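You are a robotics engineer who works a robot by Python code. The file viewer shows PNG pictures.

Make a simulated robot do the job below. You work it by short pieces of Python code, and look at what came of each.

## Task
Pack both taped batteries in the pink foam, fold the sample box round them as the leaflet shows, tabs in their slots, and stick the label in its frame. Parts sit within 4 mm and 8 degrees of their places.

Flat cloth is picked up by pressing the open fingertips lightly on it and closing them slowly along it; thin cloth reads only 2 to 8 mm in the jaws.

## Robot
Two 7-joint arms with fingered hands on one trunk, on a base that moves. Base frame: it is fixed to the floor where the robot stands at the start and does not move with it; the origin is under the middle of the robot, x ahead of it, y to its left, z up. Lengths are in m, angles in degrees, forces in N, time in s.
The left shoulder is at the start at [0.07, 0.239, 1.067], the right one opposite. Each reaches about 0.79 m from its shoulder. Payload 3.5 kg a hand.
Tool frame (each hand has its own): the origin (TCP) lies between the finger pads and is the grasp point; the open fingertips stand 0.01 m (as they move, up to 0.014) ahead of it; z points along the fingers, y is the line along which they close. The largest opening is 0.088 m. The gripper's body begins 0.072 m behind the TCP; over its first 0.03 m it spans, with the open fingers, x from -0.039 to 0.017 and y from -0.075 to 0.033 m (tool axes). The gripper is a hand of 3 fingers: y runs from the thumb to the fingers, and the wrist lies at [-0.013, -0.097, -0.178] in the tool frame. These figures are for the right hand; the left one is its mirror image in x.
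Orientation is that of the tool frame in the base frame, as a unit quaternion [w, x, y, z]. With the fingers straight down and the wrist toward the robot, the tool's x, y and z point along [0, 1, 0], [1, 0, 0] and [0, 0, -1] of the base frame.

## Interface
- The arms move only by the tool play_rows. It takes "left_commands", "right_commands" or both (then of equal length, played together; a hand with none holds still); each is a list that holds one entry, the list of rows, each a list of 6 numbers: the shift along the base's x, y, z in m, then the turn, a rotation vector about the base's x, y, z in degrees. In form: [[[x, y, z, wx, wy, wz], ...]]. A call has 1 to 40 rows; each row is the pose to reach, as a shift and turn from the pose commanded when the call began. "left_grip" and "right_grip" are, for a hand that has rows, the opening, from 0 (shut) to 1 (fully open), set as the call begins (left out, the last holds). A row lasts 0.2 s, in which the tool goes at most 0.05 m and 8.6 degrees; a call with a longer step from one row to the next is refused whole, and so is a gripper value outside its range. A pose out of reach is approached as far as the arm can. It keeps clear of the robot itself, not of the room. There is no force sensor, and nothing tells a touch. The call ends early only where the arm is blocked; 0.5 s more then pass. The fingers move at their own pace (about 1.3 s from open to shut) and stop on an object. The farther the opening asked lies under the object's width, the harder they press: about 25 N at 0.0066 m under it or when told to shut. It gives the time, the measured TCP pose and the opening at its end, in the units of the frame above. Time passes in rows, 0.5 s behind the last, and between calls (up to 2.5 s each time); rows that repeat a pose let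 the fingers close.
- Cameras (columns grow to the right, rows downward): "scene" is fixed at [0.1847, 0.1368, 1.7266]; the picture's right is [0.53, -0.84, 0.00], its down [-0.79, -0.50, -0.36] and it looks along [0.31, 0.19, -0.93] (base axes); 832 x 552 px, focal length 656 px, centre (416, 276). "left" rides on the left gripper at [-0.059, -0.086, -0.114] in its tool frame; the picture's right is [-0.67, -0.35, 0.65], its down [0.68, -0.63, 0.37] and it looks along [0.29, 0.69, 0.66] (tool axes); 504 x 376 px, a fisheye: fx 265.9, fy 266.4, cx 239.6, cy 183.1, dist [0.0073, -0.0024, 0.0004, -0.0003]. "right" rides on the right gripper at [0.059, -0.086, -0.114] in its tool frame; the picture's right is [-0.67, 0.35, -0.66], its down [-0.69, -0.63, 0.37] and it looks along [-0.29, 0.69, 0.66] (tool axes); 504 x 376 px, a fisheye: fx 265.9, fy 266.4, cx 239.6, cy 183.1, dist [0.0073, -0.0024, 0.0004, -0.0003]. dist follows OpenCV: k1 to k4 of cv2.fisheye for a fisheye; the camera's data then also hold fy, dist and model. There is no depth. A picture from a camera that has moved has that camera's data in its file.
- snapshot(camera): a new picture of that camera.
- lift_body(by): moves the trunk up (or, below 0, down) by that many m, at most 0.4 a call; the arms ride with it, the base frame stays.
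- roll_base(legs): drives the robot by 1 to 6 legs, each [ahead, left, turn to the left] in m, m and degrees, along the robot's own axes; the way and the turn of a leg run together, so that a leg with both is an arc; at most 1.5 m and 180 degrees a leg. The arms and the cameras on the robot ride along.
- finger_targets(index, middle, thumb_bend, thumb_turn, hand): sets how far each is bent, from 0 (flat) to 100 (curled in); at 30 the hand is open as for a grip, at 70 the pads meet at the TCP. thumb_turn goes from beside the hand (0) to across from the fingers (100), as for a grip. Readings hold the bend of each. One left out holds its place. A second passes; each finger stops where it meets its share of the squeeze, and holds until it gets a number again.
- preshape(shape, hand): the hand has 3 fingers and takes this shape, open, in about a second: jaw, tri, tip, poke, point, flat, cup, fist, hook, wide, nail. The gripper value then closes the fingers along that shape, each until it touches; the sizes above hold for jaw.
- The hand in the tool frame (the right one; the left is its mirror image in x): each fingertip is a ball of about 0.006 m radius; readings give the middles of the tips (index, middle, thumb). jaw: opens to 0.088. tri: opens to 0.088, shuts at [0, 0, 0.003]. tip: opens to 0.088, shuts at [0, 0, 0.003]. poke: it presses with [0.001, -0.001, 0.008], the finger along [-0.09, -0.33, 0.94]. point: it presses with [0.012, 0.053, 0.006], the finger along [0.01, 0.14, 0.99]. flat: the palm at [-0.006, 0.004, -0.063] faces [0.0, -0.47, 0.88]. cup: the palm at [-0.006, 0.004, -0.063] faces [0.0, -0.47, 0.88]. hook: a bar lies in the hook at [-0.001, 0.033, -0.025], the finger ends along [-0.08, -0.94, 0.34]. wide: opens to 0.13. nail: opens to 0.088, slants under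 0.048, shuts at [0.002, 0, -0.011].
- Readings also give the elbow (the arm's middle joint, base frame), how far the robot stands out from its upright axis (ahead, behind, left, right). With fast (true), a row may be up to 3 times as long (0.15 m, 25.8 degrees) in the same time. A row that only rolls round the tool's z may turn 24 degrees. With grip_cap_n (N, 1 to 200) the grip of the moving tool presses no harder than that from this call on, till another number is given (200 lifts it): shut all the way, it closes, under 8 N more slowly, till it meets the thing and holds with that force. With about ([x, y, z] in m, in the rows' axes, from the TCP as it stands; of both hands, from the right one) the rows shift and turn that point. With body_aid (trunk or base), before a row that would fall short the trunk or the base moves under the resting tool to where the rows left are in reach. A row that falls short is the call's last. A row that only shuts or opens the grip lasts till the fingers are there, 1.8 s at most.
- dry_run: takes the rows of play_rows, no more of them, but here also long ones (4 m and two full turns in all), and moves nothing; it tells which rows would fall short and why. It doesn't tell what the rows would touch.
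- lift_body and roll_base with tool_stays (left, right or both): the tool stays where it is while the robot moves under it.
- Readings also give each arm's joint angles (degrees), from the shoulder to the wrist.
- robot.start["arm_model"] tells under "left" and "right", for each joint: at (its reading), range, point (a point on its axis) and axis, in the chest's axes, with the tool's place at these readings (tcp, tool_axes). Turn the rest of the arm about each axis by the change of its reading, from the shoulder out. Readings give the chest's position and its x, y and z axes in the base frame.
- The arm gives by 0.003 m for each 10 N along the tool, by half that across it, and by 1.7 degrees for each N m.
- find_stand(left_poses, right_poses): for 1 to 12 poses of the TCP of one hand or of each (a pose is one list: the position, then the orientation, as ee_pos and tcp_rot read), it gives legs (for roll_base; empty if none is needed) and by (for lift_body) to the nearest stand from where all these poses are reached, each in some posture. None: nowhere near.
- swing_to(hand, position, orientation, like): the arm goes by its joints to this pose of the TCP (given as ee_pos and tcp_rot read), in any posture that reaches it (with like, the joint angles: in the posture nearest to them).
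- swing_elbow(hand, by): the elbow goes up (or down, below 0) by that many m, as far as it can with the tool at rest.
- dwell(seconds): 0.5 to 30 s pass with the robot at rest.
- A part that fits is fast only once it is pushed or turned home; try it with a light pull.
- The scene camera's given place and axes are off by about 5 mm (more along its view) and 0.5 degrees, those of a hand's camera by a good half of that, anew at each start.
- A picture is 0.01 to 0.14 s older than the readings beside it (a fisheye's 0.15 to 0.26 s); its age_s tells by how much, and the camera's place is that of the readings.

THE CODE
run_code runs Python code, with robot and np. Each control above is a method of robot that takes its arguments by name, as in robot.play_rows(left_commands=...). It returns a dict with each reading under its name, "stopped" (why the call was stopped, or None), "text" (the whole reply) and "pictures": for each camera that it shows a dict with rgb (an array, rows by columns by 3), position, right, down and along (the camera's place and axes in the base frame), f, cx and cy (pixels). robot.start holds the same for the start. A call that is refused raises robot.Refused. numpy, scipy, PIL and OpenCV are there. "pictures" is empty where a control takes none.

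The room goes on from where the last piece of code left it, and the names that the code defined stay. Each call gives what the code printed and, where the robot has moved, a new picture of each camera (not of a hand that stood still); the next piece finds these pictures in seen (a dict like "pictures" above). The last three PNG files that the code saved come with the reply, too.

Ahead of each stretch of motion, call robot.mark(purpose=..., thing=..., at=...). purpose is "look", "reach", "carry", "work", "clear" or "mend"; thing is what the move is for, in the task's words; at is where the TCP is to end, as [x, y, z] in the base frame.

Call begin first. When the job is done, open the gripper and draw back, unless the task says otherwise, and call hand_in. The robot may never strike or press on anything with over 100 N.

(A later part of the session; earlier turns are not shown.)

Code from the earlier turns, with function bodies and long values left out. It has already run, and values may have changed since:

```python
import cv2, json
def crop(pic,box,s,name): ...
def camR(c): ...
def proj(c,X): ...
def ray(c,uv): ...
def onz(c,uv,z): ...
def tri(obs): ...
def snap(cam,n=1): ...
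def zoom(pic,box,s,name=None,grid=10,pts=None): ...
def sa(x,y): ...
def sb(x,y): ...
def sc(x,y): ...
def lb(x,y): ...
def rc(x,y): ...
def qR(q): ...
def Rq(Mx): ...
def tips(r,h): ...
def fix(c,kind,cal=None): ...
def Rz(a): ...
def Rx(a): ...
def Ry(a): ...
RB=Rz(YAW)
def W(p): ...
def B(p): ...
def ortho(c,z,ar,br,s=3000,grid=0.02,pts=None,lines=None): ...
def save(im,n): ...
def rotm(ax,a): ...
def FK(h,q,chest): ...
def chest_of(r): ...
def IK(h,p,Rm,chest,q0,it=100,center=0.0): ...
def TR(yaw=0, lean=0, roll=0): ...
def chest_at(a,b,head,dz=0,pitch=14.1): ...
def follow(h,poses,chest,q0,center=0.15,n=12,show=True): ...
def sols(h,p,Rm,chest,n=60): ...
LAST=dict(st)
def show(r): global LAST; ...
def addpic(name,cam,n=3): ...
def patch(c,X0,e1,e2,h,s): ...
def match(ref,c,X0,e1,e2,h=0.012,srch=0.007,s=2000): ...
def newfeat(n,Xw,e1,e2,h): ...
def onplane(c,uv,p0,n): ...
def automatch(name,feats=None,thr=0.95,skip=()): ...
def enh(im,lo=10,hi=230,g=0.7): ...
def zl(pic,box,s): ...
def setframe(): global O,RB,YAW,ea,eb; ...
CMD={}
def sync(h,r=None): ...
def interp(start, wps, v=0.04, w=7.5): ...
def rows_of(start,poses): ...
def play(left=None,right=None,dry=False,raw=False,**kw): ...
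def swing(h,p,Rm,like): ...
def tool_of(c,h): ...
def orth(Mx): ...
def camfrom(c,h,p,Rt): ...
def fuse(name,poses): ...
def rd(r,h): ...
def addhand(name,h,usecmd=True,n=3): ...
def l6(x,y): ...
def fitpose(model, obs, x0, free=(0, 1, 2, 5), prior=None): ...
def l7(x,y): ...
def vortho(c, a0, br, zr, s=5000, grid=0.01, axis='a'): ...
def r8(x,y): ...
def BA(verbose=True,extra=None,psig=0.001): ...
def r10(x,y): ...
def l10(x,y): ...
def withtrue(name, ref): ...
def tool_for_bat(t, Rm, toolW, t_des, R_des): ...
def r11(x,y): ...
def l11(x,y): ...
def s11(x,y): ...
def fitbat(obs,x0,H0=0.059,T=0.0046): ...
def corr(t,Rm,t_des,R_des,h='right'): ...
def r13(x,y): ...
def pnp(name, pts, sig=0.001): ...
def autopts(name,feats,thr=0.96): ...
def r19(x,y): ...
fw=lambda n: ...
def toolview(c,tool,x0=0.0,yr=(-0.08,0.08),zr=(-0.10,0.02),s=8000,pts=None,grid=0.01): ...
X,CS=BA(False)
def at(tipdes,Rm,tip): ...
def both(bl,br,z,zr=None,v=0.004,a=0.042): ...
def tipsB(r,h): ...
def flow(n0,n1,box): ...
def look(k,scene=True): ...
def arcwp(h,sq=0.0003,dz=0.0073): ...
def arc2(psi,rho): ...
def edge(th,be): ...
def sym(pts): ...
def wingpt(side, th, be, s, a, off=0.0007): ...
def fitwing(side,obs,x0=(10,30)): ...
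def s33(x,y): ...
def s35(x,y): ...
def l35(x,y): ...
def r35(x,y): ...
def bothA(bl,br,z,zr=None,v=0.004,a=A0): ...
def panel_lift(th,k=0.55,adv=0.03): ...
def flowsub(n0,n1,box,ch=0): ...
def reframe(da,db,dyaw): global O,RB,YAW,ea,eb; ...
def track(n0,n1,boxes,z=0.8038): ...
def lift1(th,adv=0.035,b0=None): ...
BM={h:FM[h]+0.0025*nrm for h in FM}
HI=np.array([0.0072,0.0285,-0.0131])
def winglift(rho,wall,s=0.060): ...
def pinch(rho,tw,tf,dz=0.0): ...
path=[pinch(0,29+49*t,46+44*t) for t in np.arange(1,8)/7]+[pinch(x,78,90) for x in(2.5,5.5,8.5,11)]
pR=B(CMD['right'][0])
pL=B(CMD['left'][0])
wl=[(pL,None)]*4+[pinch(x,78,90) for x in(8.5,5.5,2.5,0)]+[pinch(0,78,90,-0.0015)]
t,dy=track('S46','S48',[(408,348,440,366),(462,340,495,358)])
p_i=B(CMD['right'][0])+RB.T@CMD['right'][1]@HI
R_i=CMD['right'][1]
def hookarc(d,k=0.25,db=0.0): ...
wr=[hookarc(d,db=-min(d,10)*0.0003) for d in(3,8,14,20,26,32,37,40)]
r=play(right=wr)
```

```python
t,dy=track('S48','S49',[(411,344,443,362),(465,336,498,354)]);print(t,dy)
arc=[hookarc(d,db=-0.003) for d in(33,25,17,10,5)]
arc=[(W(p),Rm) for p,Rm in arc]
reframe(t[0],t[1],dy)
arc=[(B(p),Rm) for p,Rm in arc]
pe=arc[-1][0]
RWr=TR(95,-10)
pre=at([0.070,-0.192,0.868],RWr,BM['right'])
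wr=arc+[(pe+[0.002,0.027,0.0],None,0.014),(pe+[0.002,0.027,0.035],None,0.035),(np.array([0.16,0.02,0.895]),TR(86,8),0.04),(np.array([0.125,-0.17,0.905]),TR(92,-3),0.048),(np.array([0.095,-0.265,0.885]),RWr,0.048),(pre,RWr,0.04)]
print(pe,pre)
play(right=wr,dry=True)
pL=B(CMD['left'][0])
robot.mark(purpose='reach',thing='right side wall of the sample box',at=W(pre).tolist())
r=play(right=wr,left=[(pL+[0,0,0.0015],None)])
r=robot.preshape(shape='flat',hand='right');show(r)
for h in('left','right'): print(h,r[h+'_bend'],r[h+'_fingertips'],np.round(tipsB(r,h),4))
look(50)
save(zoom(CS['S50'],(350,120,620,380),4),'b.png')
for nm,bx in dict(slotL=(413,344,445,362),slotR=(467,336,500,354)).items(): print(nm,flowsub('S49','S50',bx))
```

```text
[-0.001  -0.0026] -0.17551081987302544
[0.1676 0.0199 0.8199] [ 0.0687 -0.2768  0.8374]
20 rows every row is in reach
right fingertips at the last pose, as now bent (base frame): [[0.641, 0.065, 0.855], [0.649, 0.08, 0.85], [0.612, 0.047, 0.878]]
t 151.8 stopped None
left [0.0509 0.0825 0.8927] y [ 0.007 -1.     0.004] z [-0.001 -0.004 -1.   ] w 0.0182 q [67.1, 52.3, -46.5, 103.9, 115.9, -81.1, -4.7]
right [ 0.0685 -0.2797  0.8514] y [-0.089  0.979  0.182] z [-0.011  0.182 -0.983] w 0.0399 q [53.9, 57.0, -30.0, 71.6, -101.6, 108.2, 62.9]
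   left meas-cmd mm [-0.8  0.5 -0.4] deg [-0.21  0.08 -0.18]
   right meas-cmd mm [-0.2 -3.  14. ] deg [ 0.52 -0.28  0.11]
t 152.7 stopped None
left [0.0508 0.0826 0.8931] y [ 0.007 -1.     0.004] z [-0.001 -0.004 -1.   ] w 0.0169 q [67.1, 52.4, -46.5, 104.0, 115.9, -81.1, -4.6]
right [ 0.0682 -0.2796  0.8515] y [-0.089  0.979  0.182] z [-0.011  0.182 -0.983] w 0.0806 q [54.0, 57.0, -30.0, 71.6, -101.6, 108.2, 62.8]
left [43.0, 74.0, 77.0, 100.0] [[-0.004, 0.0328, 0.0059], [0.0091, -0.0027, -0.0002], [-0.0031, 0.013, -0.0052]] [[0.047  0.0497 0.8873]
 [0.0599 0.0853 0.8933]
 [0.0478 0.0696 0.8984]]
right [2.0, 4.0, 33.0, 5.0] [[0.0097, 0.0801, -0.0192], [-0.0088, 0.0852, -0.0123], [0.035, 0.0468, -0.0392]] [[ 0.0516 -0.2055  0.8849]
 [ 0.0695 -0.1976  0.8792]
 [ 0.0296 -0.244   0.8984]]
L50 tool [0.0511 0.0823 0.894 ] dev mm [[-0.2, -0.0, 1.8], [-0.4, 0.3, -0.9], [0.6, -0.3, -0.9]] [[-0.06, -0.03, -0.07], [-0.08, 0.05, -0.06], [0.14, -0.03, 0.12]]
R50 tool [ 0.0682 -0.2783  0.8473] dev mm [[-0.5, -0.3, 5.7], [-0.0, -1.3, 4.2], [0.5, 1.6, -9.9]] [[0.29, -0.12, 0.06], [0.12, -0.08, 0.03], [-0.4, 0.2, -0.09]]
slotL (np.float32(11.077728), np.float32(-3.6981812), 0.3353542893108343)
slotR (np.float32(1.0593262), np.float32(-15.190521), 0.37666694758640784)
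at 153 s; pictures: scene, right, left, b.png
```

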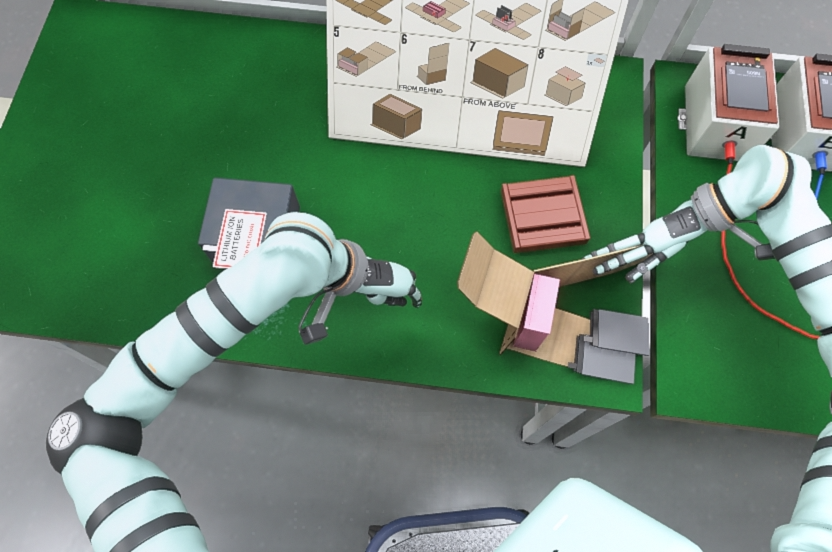

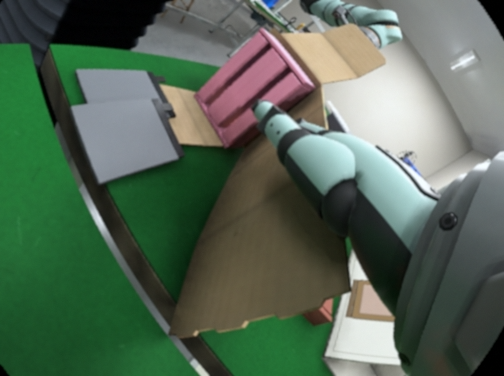

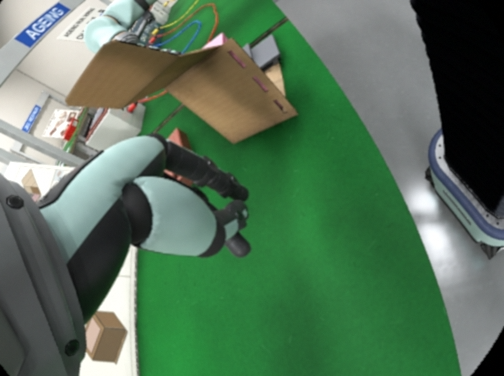

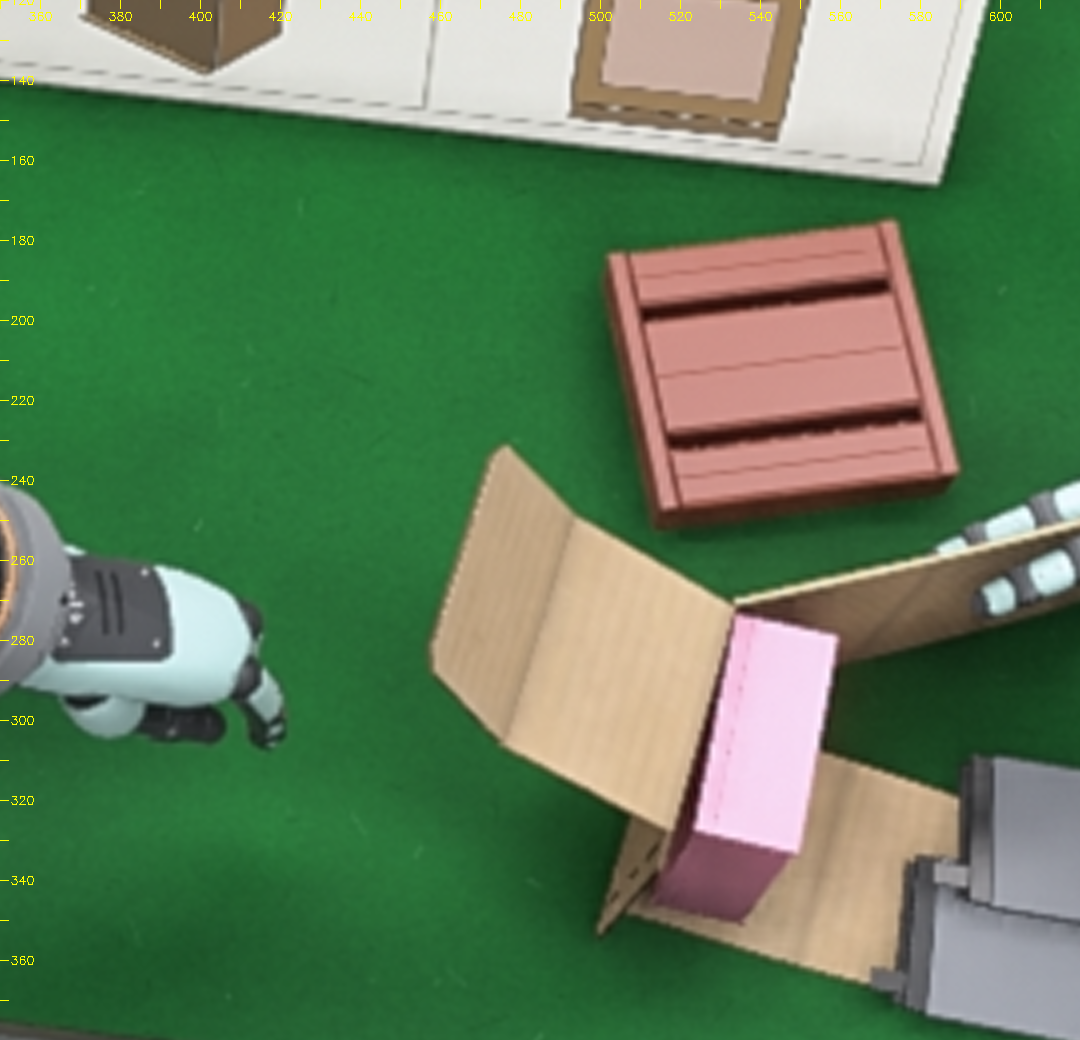

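```python
print(LAST['text'])
addhand('R50','right',usecmd=False,n=5)
save(zoom(CS['S50'],(440,170,700,430),4.5),'a.png')
save(cv2.resize(enh(CS['R50']['rgb'],0,255,0.8),None,fx=3,fy=3,interpolation=cv2.INTER_CUBIC),'b.png')
save(zoom(CS['L50'],(50,0,330,200),5),'c.png')
```

```text
clock: 152.7
left_ee_pos: [0.4096, 0.309, 0.8931]
left_tcp_rot: [0.002, 0.932, 0.362, 0.0]
left_width: 0.0169
left_shape: jaw
left_bend: [43.0, 74.0, 77.0, 100.0]
left_fingertips: [[-0.004, 0.0328, 0.0059], [0.0091, -0.0027, -0.0002], [-0.0031, 0.013, -0.0052]]
left_joint angles: [67.1, 52.4, -46.5, 104.0, 115.9, -81.1, -4.6]
left_elbow: [0.0819, 0.4627, 1.0213]
right_ee_pos: [0.6652, 0.0518, 0.8515]
right_tcp_rot: [-0.034, -0.399, 0.913, 0.085]
right_width: 0.0806
right_shape: flat
right_bend: [2.0, 4.0, 33.0, 5.0]
right_fingertips: [[0.0097, 0.0801, -0.0192], [-0.0088, 0.0852, -0.0123], [0.035, 0.0468, -0.0392]]
right_joint angles: [54.0, 57.0, -30.0, 71.6, -101.6, 108.2, 62.8]
right_elbow: [0.5744, -0.2425, 0.9967]
trunk travel left (down, up): [-0.18, 0.275]
robot x, y, heading: [0.0762, -0.0602, 38.0]
stands out: [0.616, 0.26, 0.484, 0.52]
chest position: [0.1001, -0.0389, 1.0995]
chest axes: [[0.7728, 0.6029, -0.198], [-0.6153, 0.7883, -0.0015], [0.1552, 0.123, 0.9802]]
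R50 tool [ 0.0679 -0.2791  0.8523] dev mm [[-0.2, 0.5, 0.8], [0.2, -0.5, -0.8]] [[0.08, -0.02, 0.02], [-0.08, 0.02, -0.02]]
at 155 s; pictures: a.png, b.png, c.png
```

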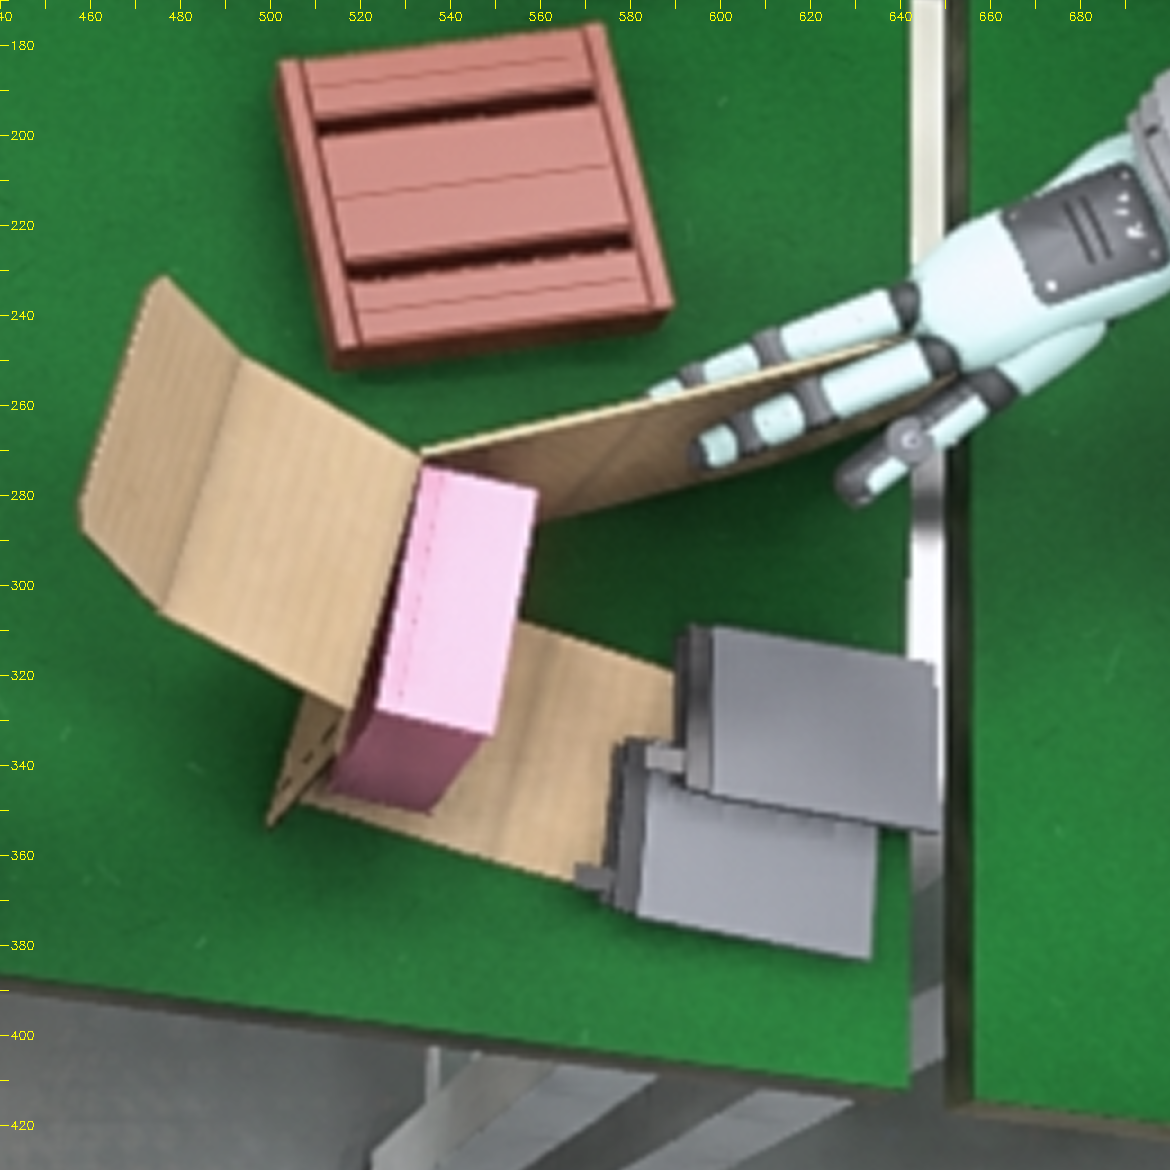

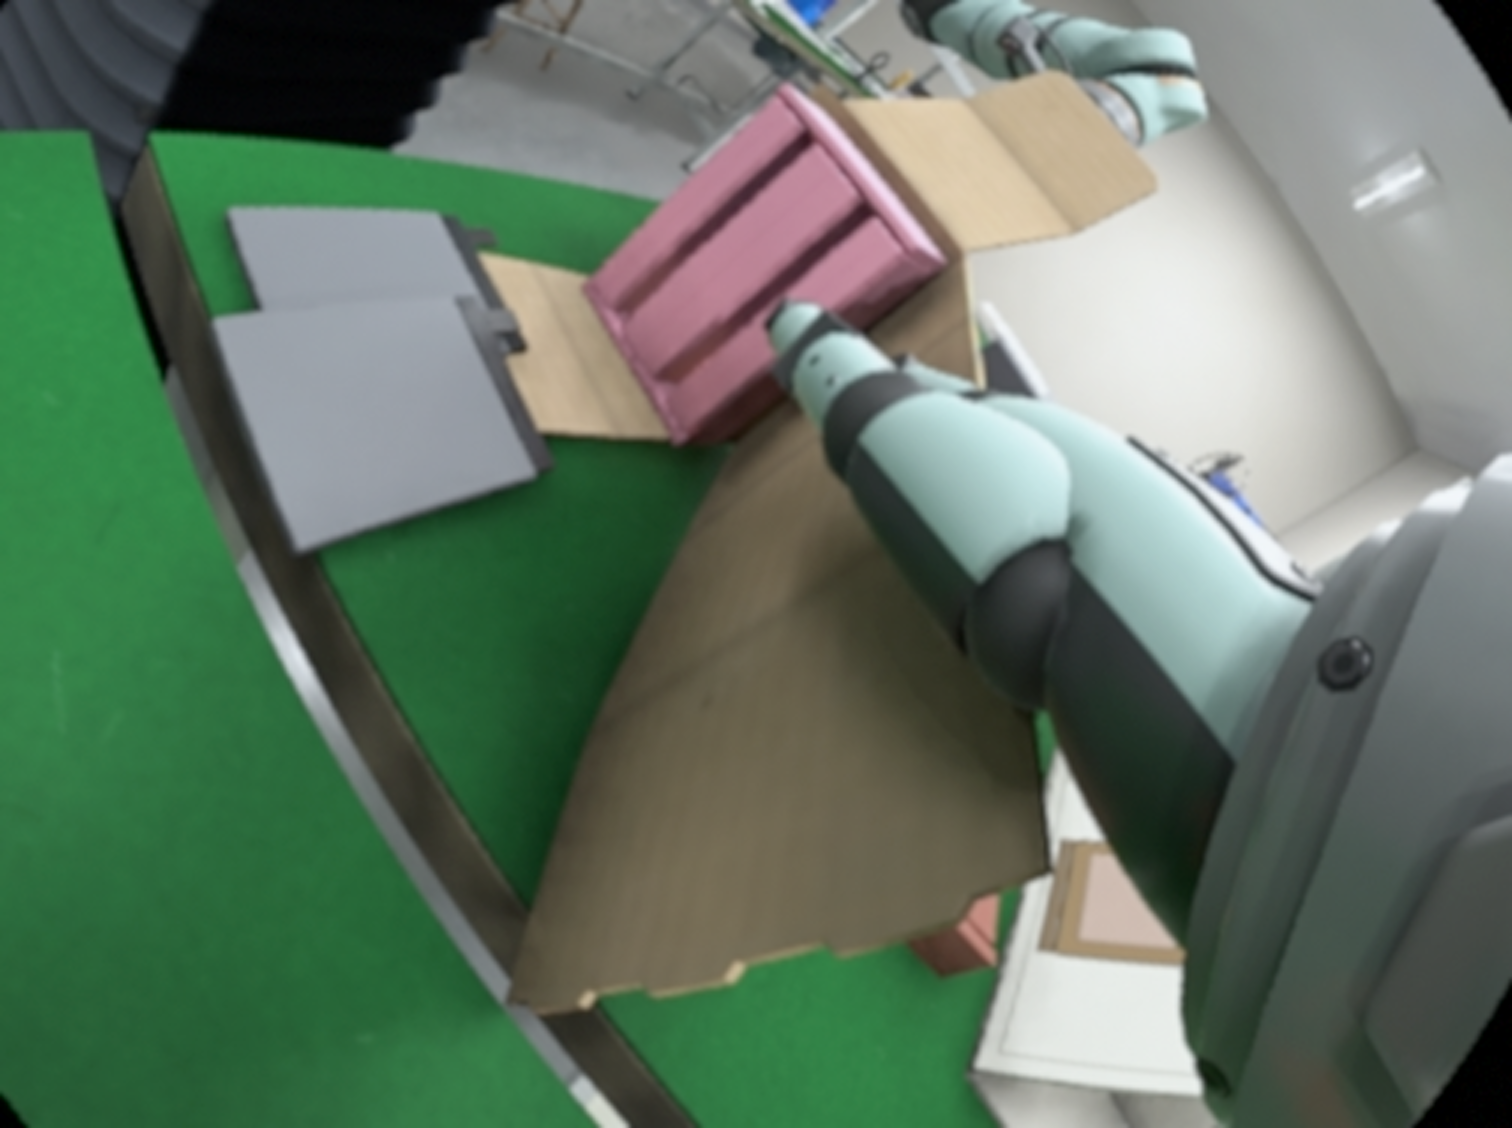

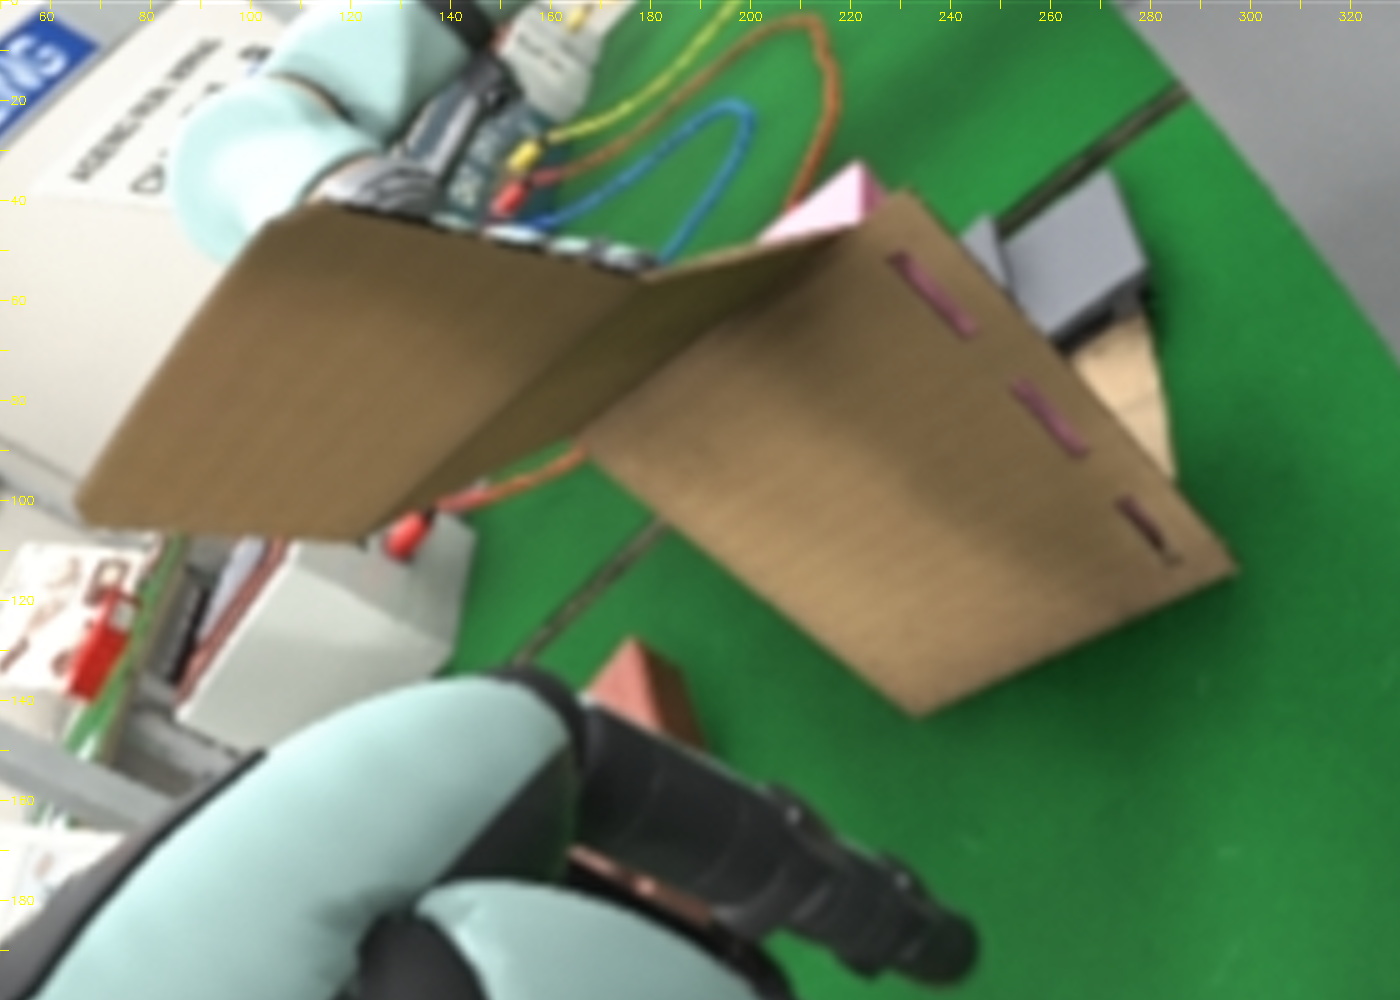

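```python
addpic('S51','scene',5);addhand('R51','right',usecmd=False,n=5);addhand('L51','left',n=5)
a=zoom(CS['R36'],(50,0,250,160),5);b=zoom(CS['L36'],(240,0,440,160),5)
save(np.hstack([enh(a,0,255,0.6),enh(b,0,255,0.6)]),'a.png')
save(np.hstack([zoom(CS['S51'],(460,0,560,60),8),zoom(CS['S41'],(400,285,500,345),8)]),'b.png')
save(ortho(CS['S51'],0.807,(-0.18,0.16),(-0.36,0.0),s=3500,grid=0.02),'c.png')
```

```text
R51 tool [ 0.0679 -0.2791  0.8523] dev mm [[-0.2, 0.5, 0.8], [0.2, -0.5, -0.8]] [[0.08, -0.02, 0.02], [-0.08, 0.02, -0.02]]
L51 tool [0.0511 0.0823 0.8941] dev mm [[-0.2, -0.0, 2.0], [-0.4, 0.3, -1.0], [0.6, -0.3, -1.0]] [[-0.06, -0.03, -0.07], [-0.07, 0.06, -0.06], [0.14, -0.02, 0.13]]
at 155 s; pictures: a.png, b.png, c.png
```

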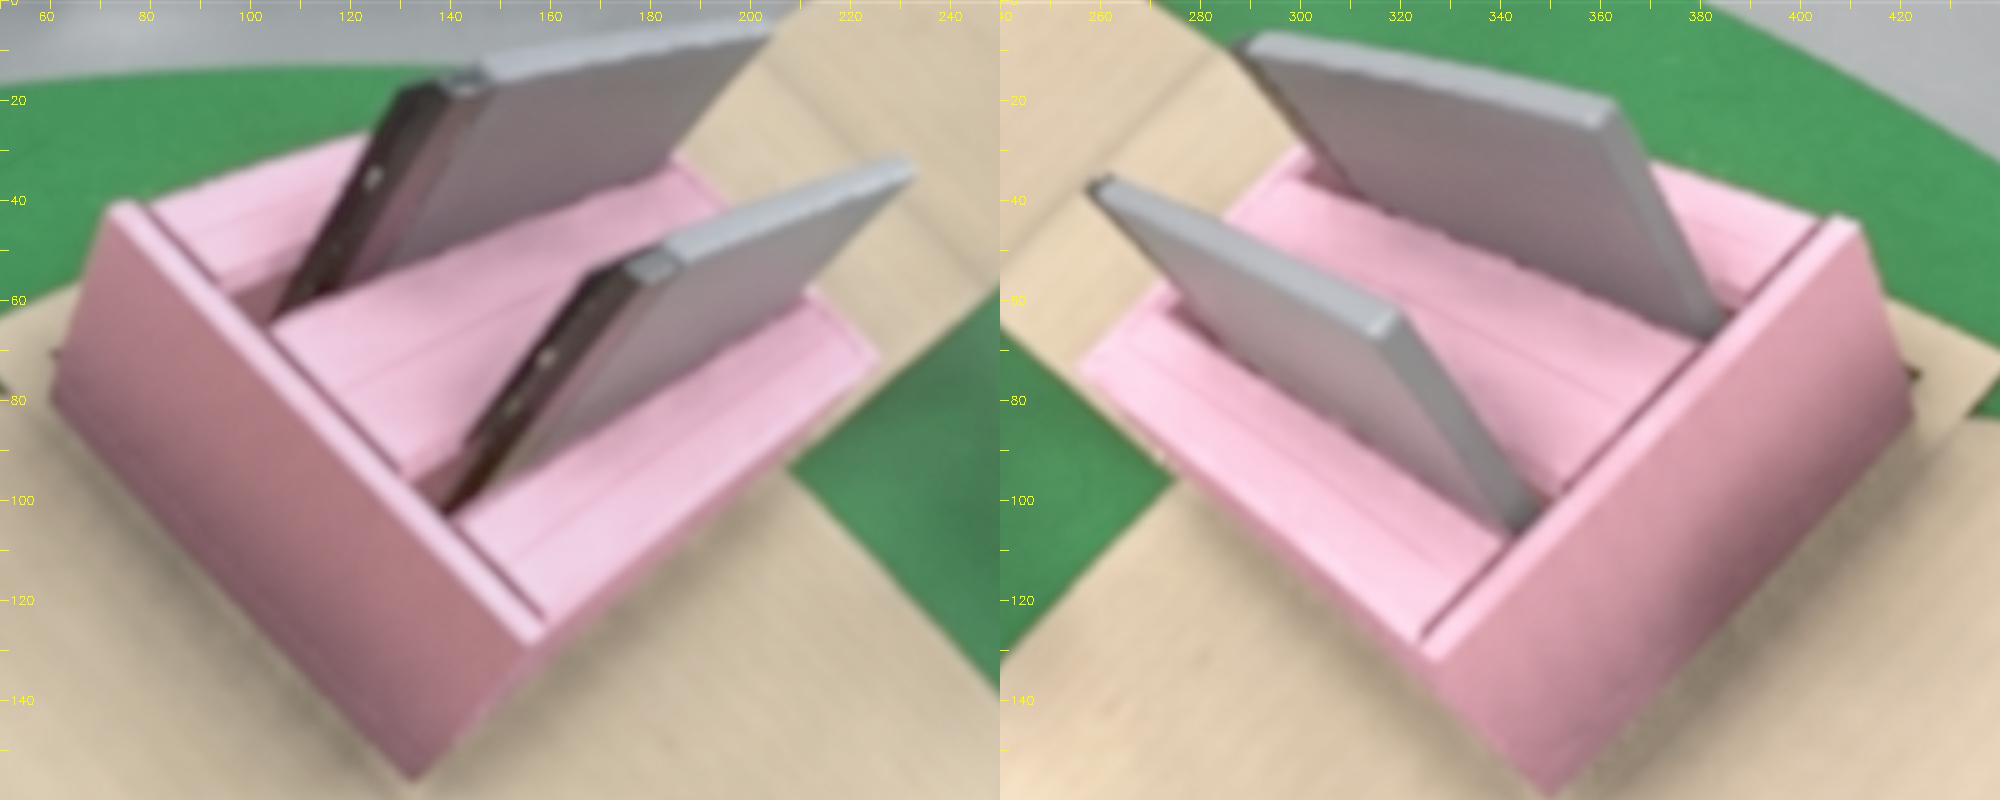

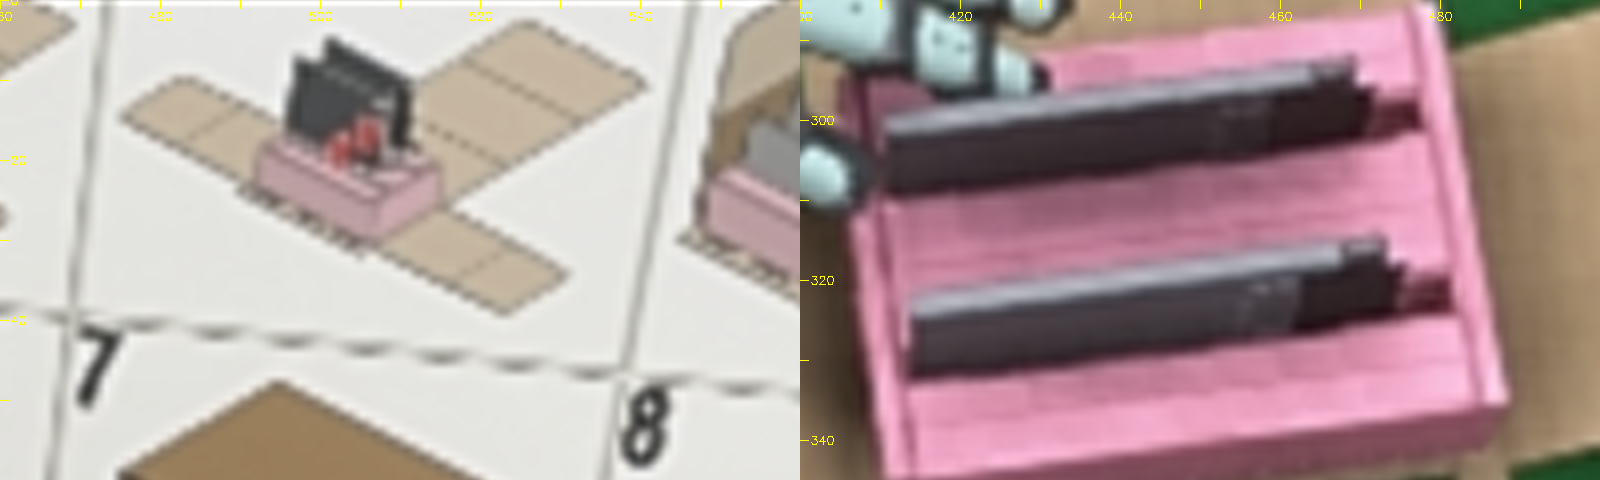

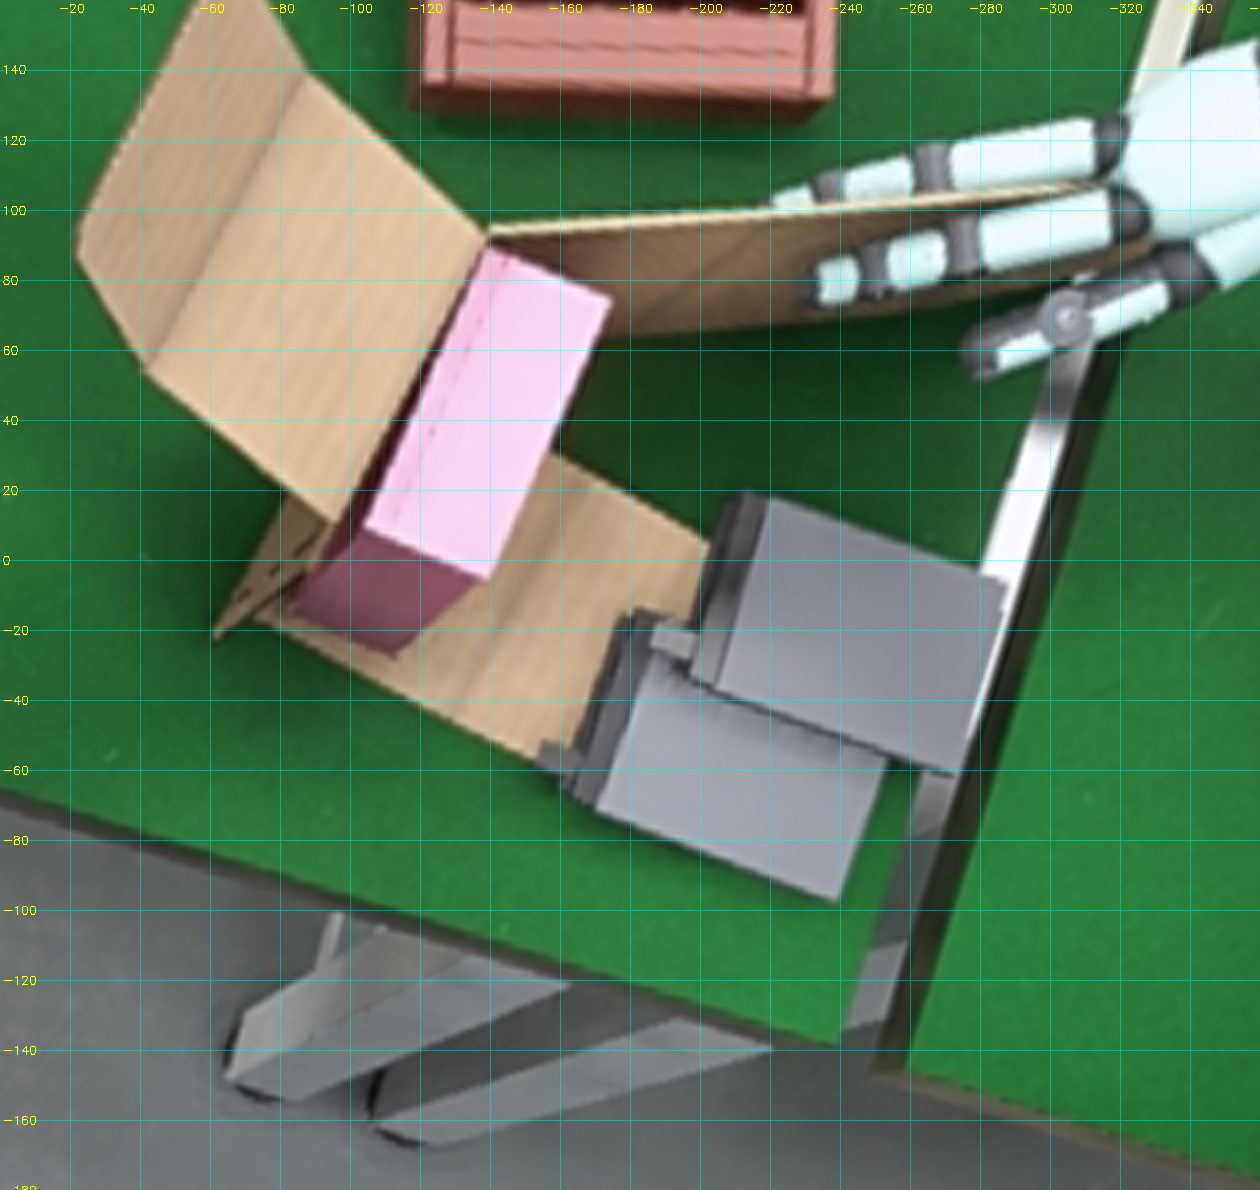

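```python
S,Rr,L=CS['S51'],CS['R51'],CS['L51']
f=lambda x,y:(440+x/4.5,170+y/4.5); g=lambda x,y:((x+0.5)/3-0.5,(y+0.5)/3-0.5); h_=lambda x,y:(50+x/5,y/5)
obs={'wallhingeB':[(S,f(420,456)),(Rr,g(962,252)),(L,h_(572,442))],
'wallhingeF':[(S,f(348,708)),(Rr,g(838,100))],
'cB':[(S,f(240,354)),(Rr,g(1076,231)),(L,h_(360,540))],
'cF':[(S,f(160,610)),(Rr,g(968,98)),(L,h_(648,281))],
'e1F':[(S,f(82,528)),(Rr,g(1040,71)),(L,h_(322,198))],
'e2F':[(S,f(80,497)),(Rr,g(1062,73)),(L,h_(272,224))],
'e2B':[(S,f(150,284)),(Rr,g(1152,170)),(L,h_(76,494))],
'e1B':[(S,f(166,274)),(Rr,g(1156,188)),(L,h_(85,525))],
'lipbot':[(S,f(267,826)),(L,h_(1238,571))],
'foamTRF':[(S,f(494,733)),(Rr,g(787,86)),(L,h_(858,162))],
'foamTRB':[(S,f(538,491)),(Rr,g(945,263))],
'foamBRF':[(S,f(432,814)),(Rr,g(582,290))]}
G={}
for k,o in obs.items():
    Xp,res=tri(o);G[k]=B(Xp);print(k,np.round(G[k],4),res)
print('backbot',B(onz(L,h_(920,717),0.802)),'lipbot',B(onz(L,h_(1238,571),0.802)))
print('foamBRB',B(onz(Rr,g(677,444),0.8036)),'foamBLF',B(onz(S,f(330,790),0.8036)))
print('far bottom',B(onz(Rr,g(508,1000),0.802)))
for k in('left','right'):print(np.round(tipsB(LAST,k),4))
save(cv2.resize(Rr['rgb'],None,fx=2,fy=2,interpolation=cv2.INTER_CUBIC),'a.png')
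```

```text
wallhingeB [ 0.0527 -0.1082  0.9225] [array([-0.5, -0. ]), array([0.3, 1.1]), array([ 0.3, -1.3])]
wallhingeF [-0.0193 -0.0711  0.9196] [array([0.2, 0.7]), array([0.7, 0.5])]
cB [ 0.0775 -0.0554  0.961 ] [array([-0.1,  0.4]), array([-0.8,  0.7]), array([-1.7, -0.7])]
cF [ 0.0081 -0.0174  0.9589] [array([-0.4, -0.3]), array([-1.2,  0.7]), array([-1.8, -2. ])]
e1F [0.0193 0.0045 0.9997] [array([-0.2,  1.2]), array([2.4, 0.5]), array([3.7, 0. ])]
e2F [0.0257 0.0039 1.0053] [array([0.1, 1.4]), array([1. , 1.3]), array([-0.2, -1.4])]
e2B [ 0.0811 -0.0257  1.0088] [array([-0.2,  1.5]), array([0.9, 1.3]), array([-0.5, -1. ])]
e1B [ 0.0868 -0.0312  1.0047] [array([-0.6,  0.2]), array([0.5, 0.8]), array([ 0.4, -1.6])]
lipbot [-0.0214 -0.0615  0.8005] [array([-0. ,  0.2]), array([-0.2,  0.1])]
foamTRF [-0.0306 -0.1121  0.913 ] [array([-0.1, -0.3]), array([-0.3, -0.3]), array([0. , 0.1])]
foamTRB [ 0.0426 -0.1425  0.918 ] [array([-0.4, -3.7]), array([-4.5, -3.1])]
foamBRF [-0.0264 -0.1144  0.8033] [array([-0.2, -0.4]), array([-0.5, -0.3])]
backbot [ 0.0617 -0.1082  0.802 ] lipbot [-0.0215 -0.0597  0.802 ]
foamBRB [ 0.0426 -0.1373  0.8036] foamBLF [-0.0137 -0.0838  0.8036]
far bottom [ 0.0878 -0.3317  0.802 ]
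[[0.047  0.0497 0.8873]
 [0.0599 0.0853 0.8933]
 [0.0478 0.0696 0.8984]]
[[ 0.0516 -0.2055  0.8849]
 [ 0.0695 -0.1976  0.8792]
 [ 0.0296 -0.244   0.8984]]
at 155 s; pictures: a.png
```

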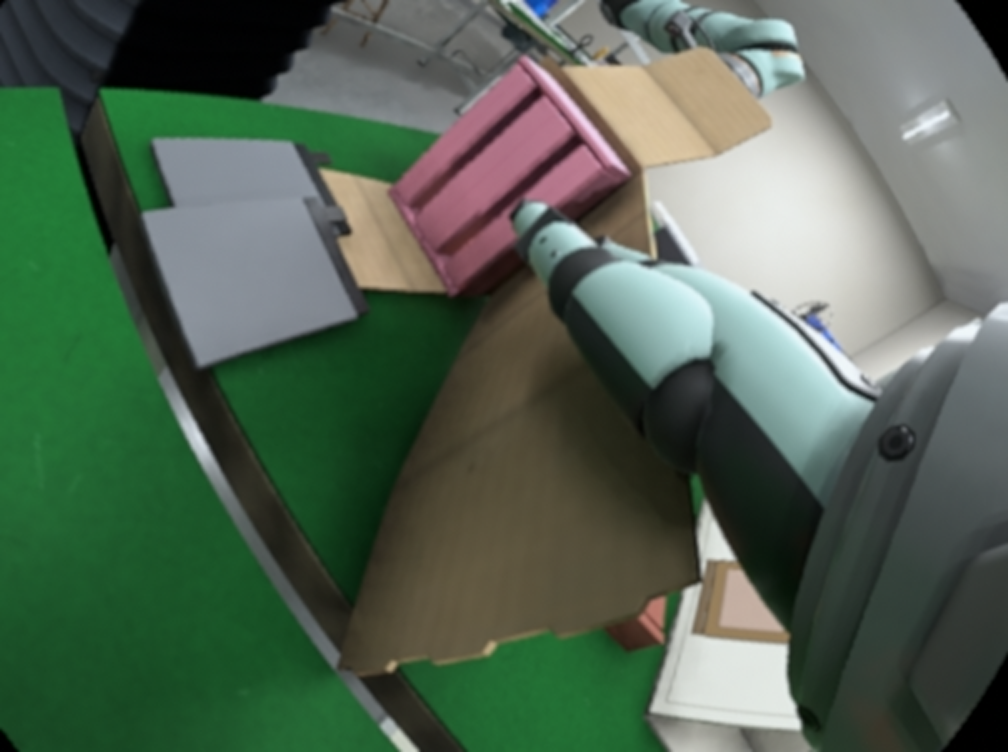

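```python
dax=(G['wallhingeB']-G['wallhingeF'])+(G['cB']-G['cF']);dax/=np.linalg.norm(dax);yw=np.degrees(np.arctan2(dax[1],dax[0]));print(dax,yw)
vv=np.array([-np.sin(np.radians(yw)),np.cos(np.radians(yw)),0]);zz=np.array([0,0,1.])
fr=0.66
R0=G['wallhingeF']*(1-fr)+G['wallhingeB']*fr;C0=G['cF']*(1-fr)+G['cB']*fr
E0=G['e2F']*(1-0.7)+G['e2B']*0.7
print(R0,C0,E0,np.linalg.norm(C0-R0),np.linalg.norm(E0-C0))
ang=lambda d:np.degrees(np.arctan2(-d@vv,d[2]));print(ang(C0-R0),ang(E0-C0))
dirv=lambda a:-np.sin(np.radians(a))*vv+np.cos(np.radians(a))*zz
R0c=C0-0.0705*dirv(ang(C0-R0))
def sp(psi,phi,s=0.022): return (R0c+0.0705*dirv(psi)+s*dirv(phi),TR(yw-90,phi))
pL=B(CMD['left'][0])
app=[(pL+[0,0.015,0.04],None),(np.array([0.075,0.055,1.02]),TR(yw-80,-20),0.045),sp(-57,-30,0.085),(*sp(-57,-30),0.022)]
bend=[sp(-57+108*t,-30+65*t) for t in np.arange(1,13)/12]+[sp(51-35*t,35) for t in(0.33,0.66,1)]
play(left=app+bend,dry=True)
```

```text
[ 0.8829 -0.4684  0.0311] -27.948234714865855
[ 0.0282 -0.0956  0.9215] [ 0.0539 -0.0425  0.9603] [ 0.0645 -0.0168  1.0078] 0.07060048484345742 0.0550166740790369
-56.649847771332084 -30.18997501226475
26 rows every row is in reach
left fingertips at the last pose, as now bent (base frame): [[0.518, 0.106, 0.987], [0.526, 0.134, 1.005], [0.516, 0.132, 1.006]]
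at 155 s; pictures: scene, left
```

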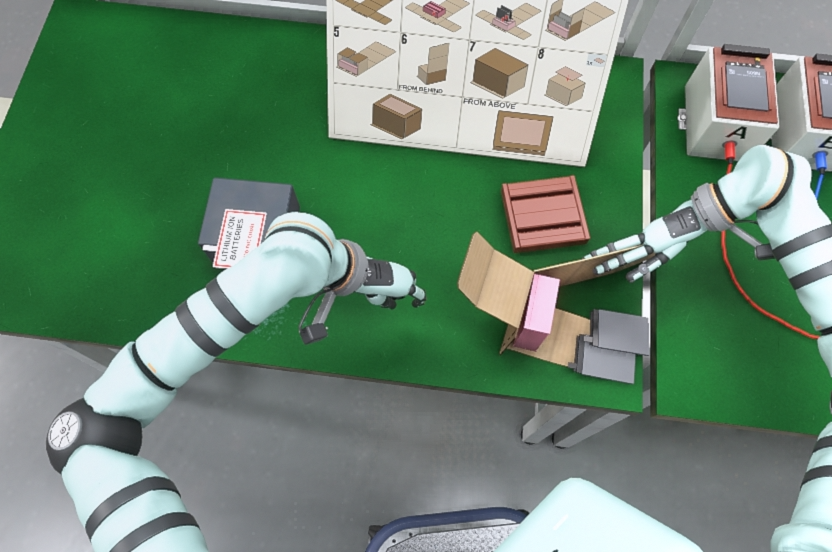

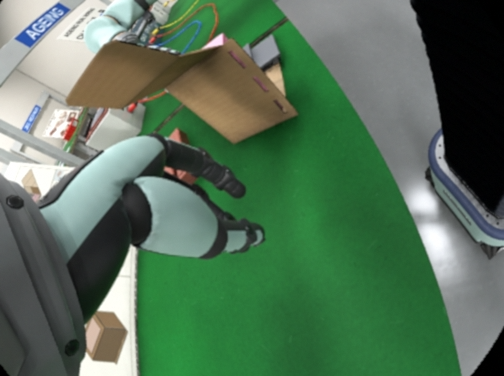

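```python
pR=B(CMD['right'][0])
robot.mark(purpose='mend',thing='sample box (tipped on its side): take it by the left flap',at=W(app[2][0]).tolist())
r=play(left=app[:3],right=[(pR+[0,-0.001,0.010],None,0.004)],left_grip=0.6,grip_cap_n=200)
for h in('left','right'): print(h,r[h+'_bend'],r[h+'_fingertips'],np.round(tipsB(r,h),4))
addhand('L52','left');addpic('S52','scene');addhand('R52','right',usecmd=False)
P=np.array([G[k] for k in('cF','cB','e1F','e2F','e2B','e1B','lipbot')])
save(zoom(CS['L52'],(60,0,504,376),2.5,pts=proj(CS['L52'],W(P))),'a.png')
```

```text
t 157.2 stopped None
left [ 0.0743 -0.0054  1.0355] y [-0.408 -0.764  0.5  ] z [-0.238 -0.439 -0.866] w 0.0537 q [79.8, 33.3, -34.3, 70.6, 156.2, -102.3, -29.7]
right [ 0.0671 -0.2794  0.853 ] y [-0.085  0.98   0.178] z [-0.014  0.177 -0.984] w 0.0 q [53.2, 56.4, -27.9, 72.5, -104.0, 109.7, 63.4]
   left meas-cmd mm [ 0.3 -0.7  2. ] deg [ 0.08  0.12 -0.25]
   right meas-cmd mm [-1.6 -1.7  5.6] deg [ 0.24 -0.05 -0.08]
left [46.0, 46.0, 46.0, 99.0] [[-0.0051, 0.0327, 0.0036], [0.009, 0.0332, 0.0033], [0.0002, -0.0331, 0.0031]] [[ 0.0556 -0.0296  1.0487]
 [ 0.0679 -0.0365  1.0492]
 [ 0.0872  0.0184  1.0163]]
right [0.0, 0.0, 70.0, 0.0] [[0.01, 0.0818, -0.0213], [-0.0087, 0.0895, -0.0189], [0.0335, 0.0465, -0.0399]] [[ 0.0505 -0.2039  0.8885]
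 [ 0.0685 -0.1943  0.8875]
 [ 0.0304 -0.2438  0.9005]]
L52 tool [ 0.0744 -0.0054  1.0355] dev mm [[0.6, -0.6, 1.9], [-0.1, -0.1, 0.0], [-0.5, 0.6, -1.9]] [[-0.08, -0.06, 0.03], [0.08, 0.09, -0.14], [-0.0, -0.03, 0.11]]
R52 tool [ 0.0674 -0.2799  0.8534] dev mm [[0.3, -0.4, 0.4], [-0.3, 0.4, -0.4]] [[0.12, 0.08, 0.08], [-0.12, -0.08, -0.08]]
at 157 s; pictures: scene, left, a.png
```

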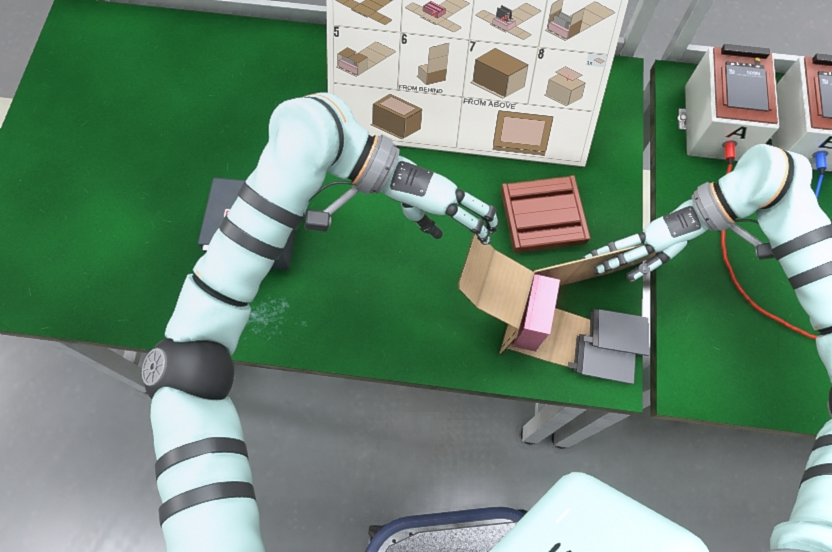

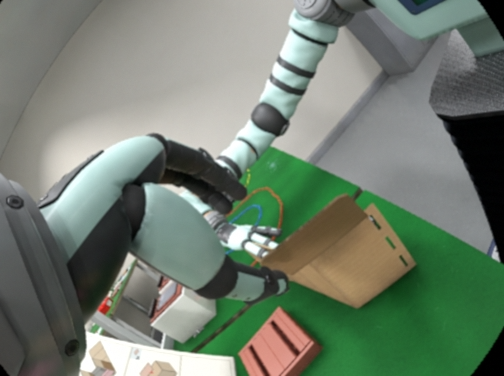

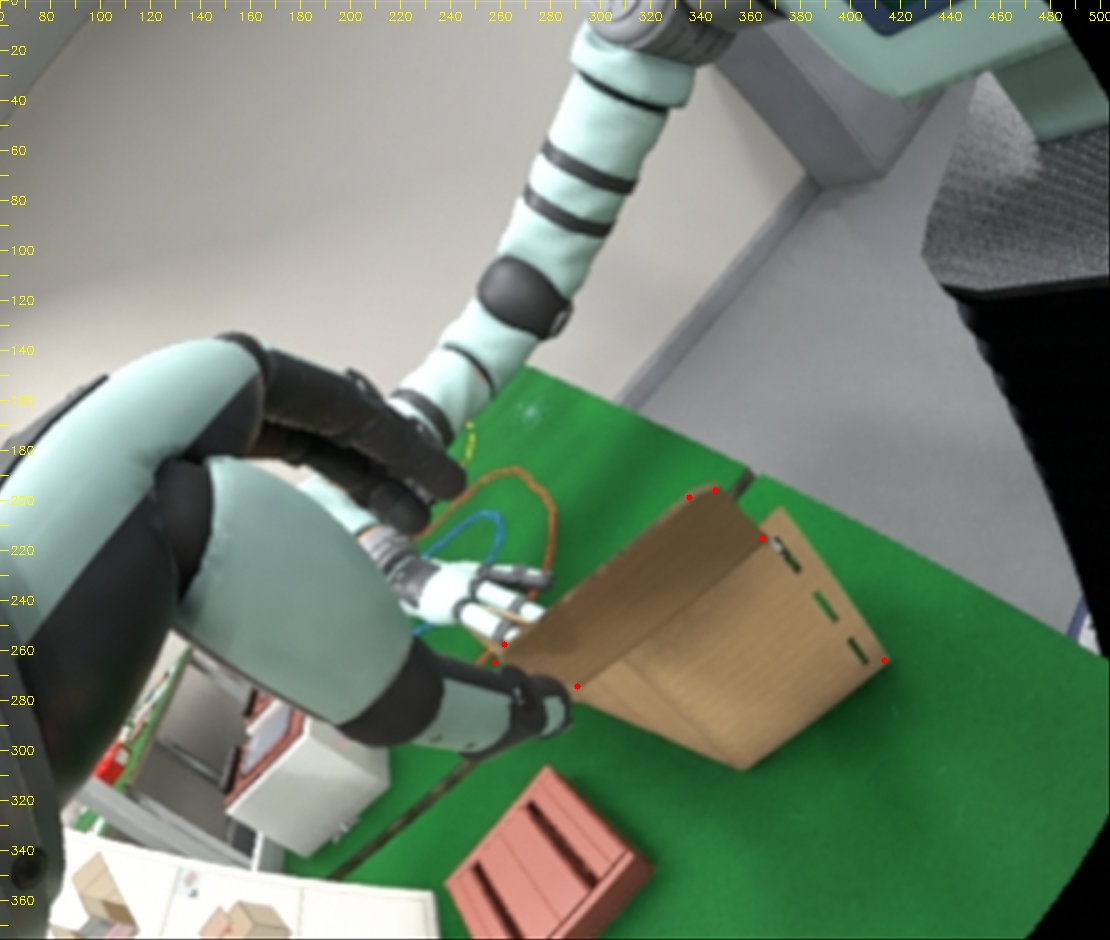

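```python
g0=sp(-57,-30)
robot.mark(purpose='mend',thing='left flap of the sample box',at=W(g0[0]).tolist())
r=play(left=[(*g0,0.022)],left_grip=0.3)
r=play(left=[g0],left_grip=0.0,grip_cap_n=20)
print(r['left_bend'],r['left_fingertips'],np.round(tipsB(r,'left'),4))
```

```text
t 158.2 stopped None
left [ 0.0572 -0.0325  0.9781] y [-0.408 -0.764  0.5  ] z [-0.238 -0.439 -0.866] w 0.0278 q [74.1, 28.9, -35.3, 73.4, 148.2, -96.8, -33.8]
right [ 0.0672 -0.2794  0.853 ] y [-0.085  0.98   0.178] z [-0.016  0.178 -0.984] w 0.0 q [53.2, 56.4, -27.9, 72.5, -103.9, 109.7, 63.4]
   left meas-cmd mm [-1.9  0.1 -0.9] deg [ 0.08  0.12 -0.25]
t 159.5 stopped None
left [ 0.0575 -0.0326  0.978 ] y [-0.408 -0.764  0.5  ] z [-0.238 -0.439 -0.866] w 0.0001 q [74.1, 28.8, -35.3, 73.4, 148.2, -96.8, -33.8]
right [ 0.0673 -0.2795  0.8529] y [-0.084  0.98   0.179] z [-0.018  0.178 -0.984] w 0.0 q [53.2, 56.4, -27.9, 72.5, -103.9, 109.7, 63.4]
   left meas-cmd mm [-1.7  0.  -1. ] deg [ 0.08  0.12 -0.25]
[70.0, 70.0, 70.0, 100.0] [[-0.0053, 0.0041, 0.0036], [0.0091, 0.0057, 0.0027], [-0.0012, -0.007, 0.003]] [[ 0.0502 -0.0348  0.9769]
 [ 0.0625 -0.0424  0.9785]
 [ 0.0585 -0.028   0.9719]]
at 159 s; pictures: scene, left
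```

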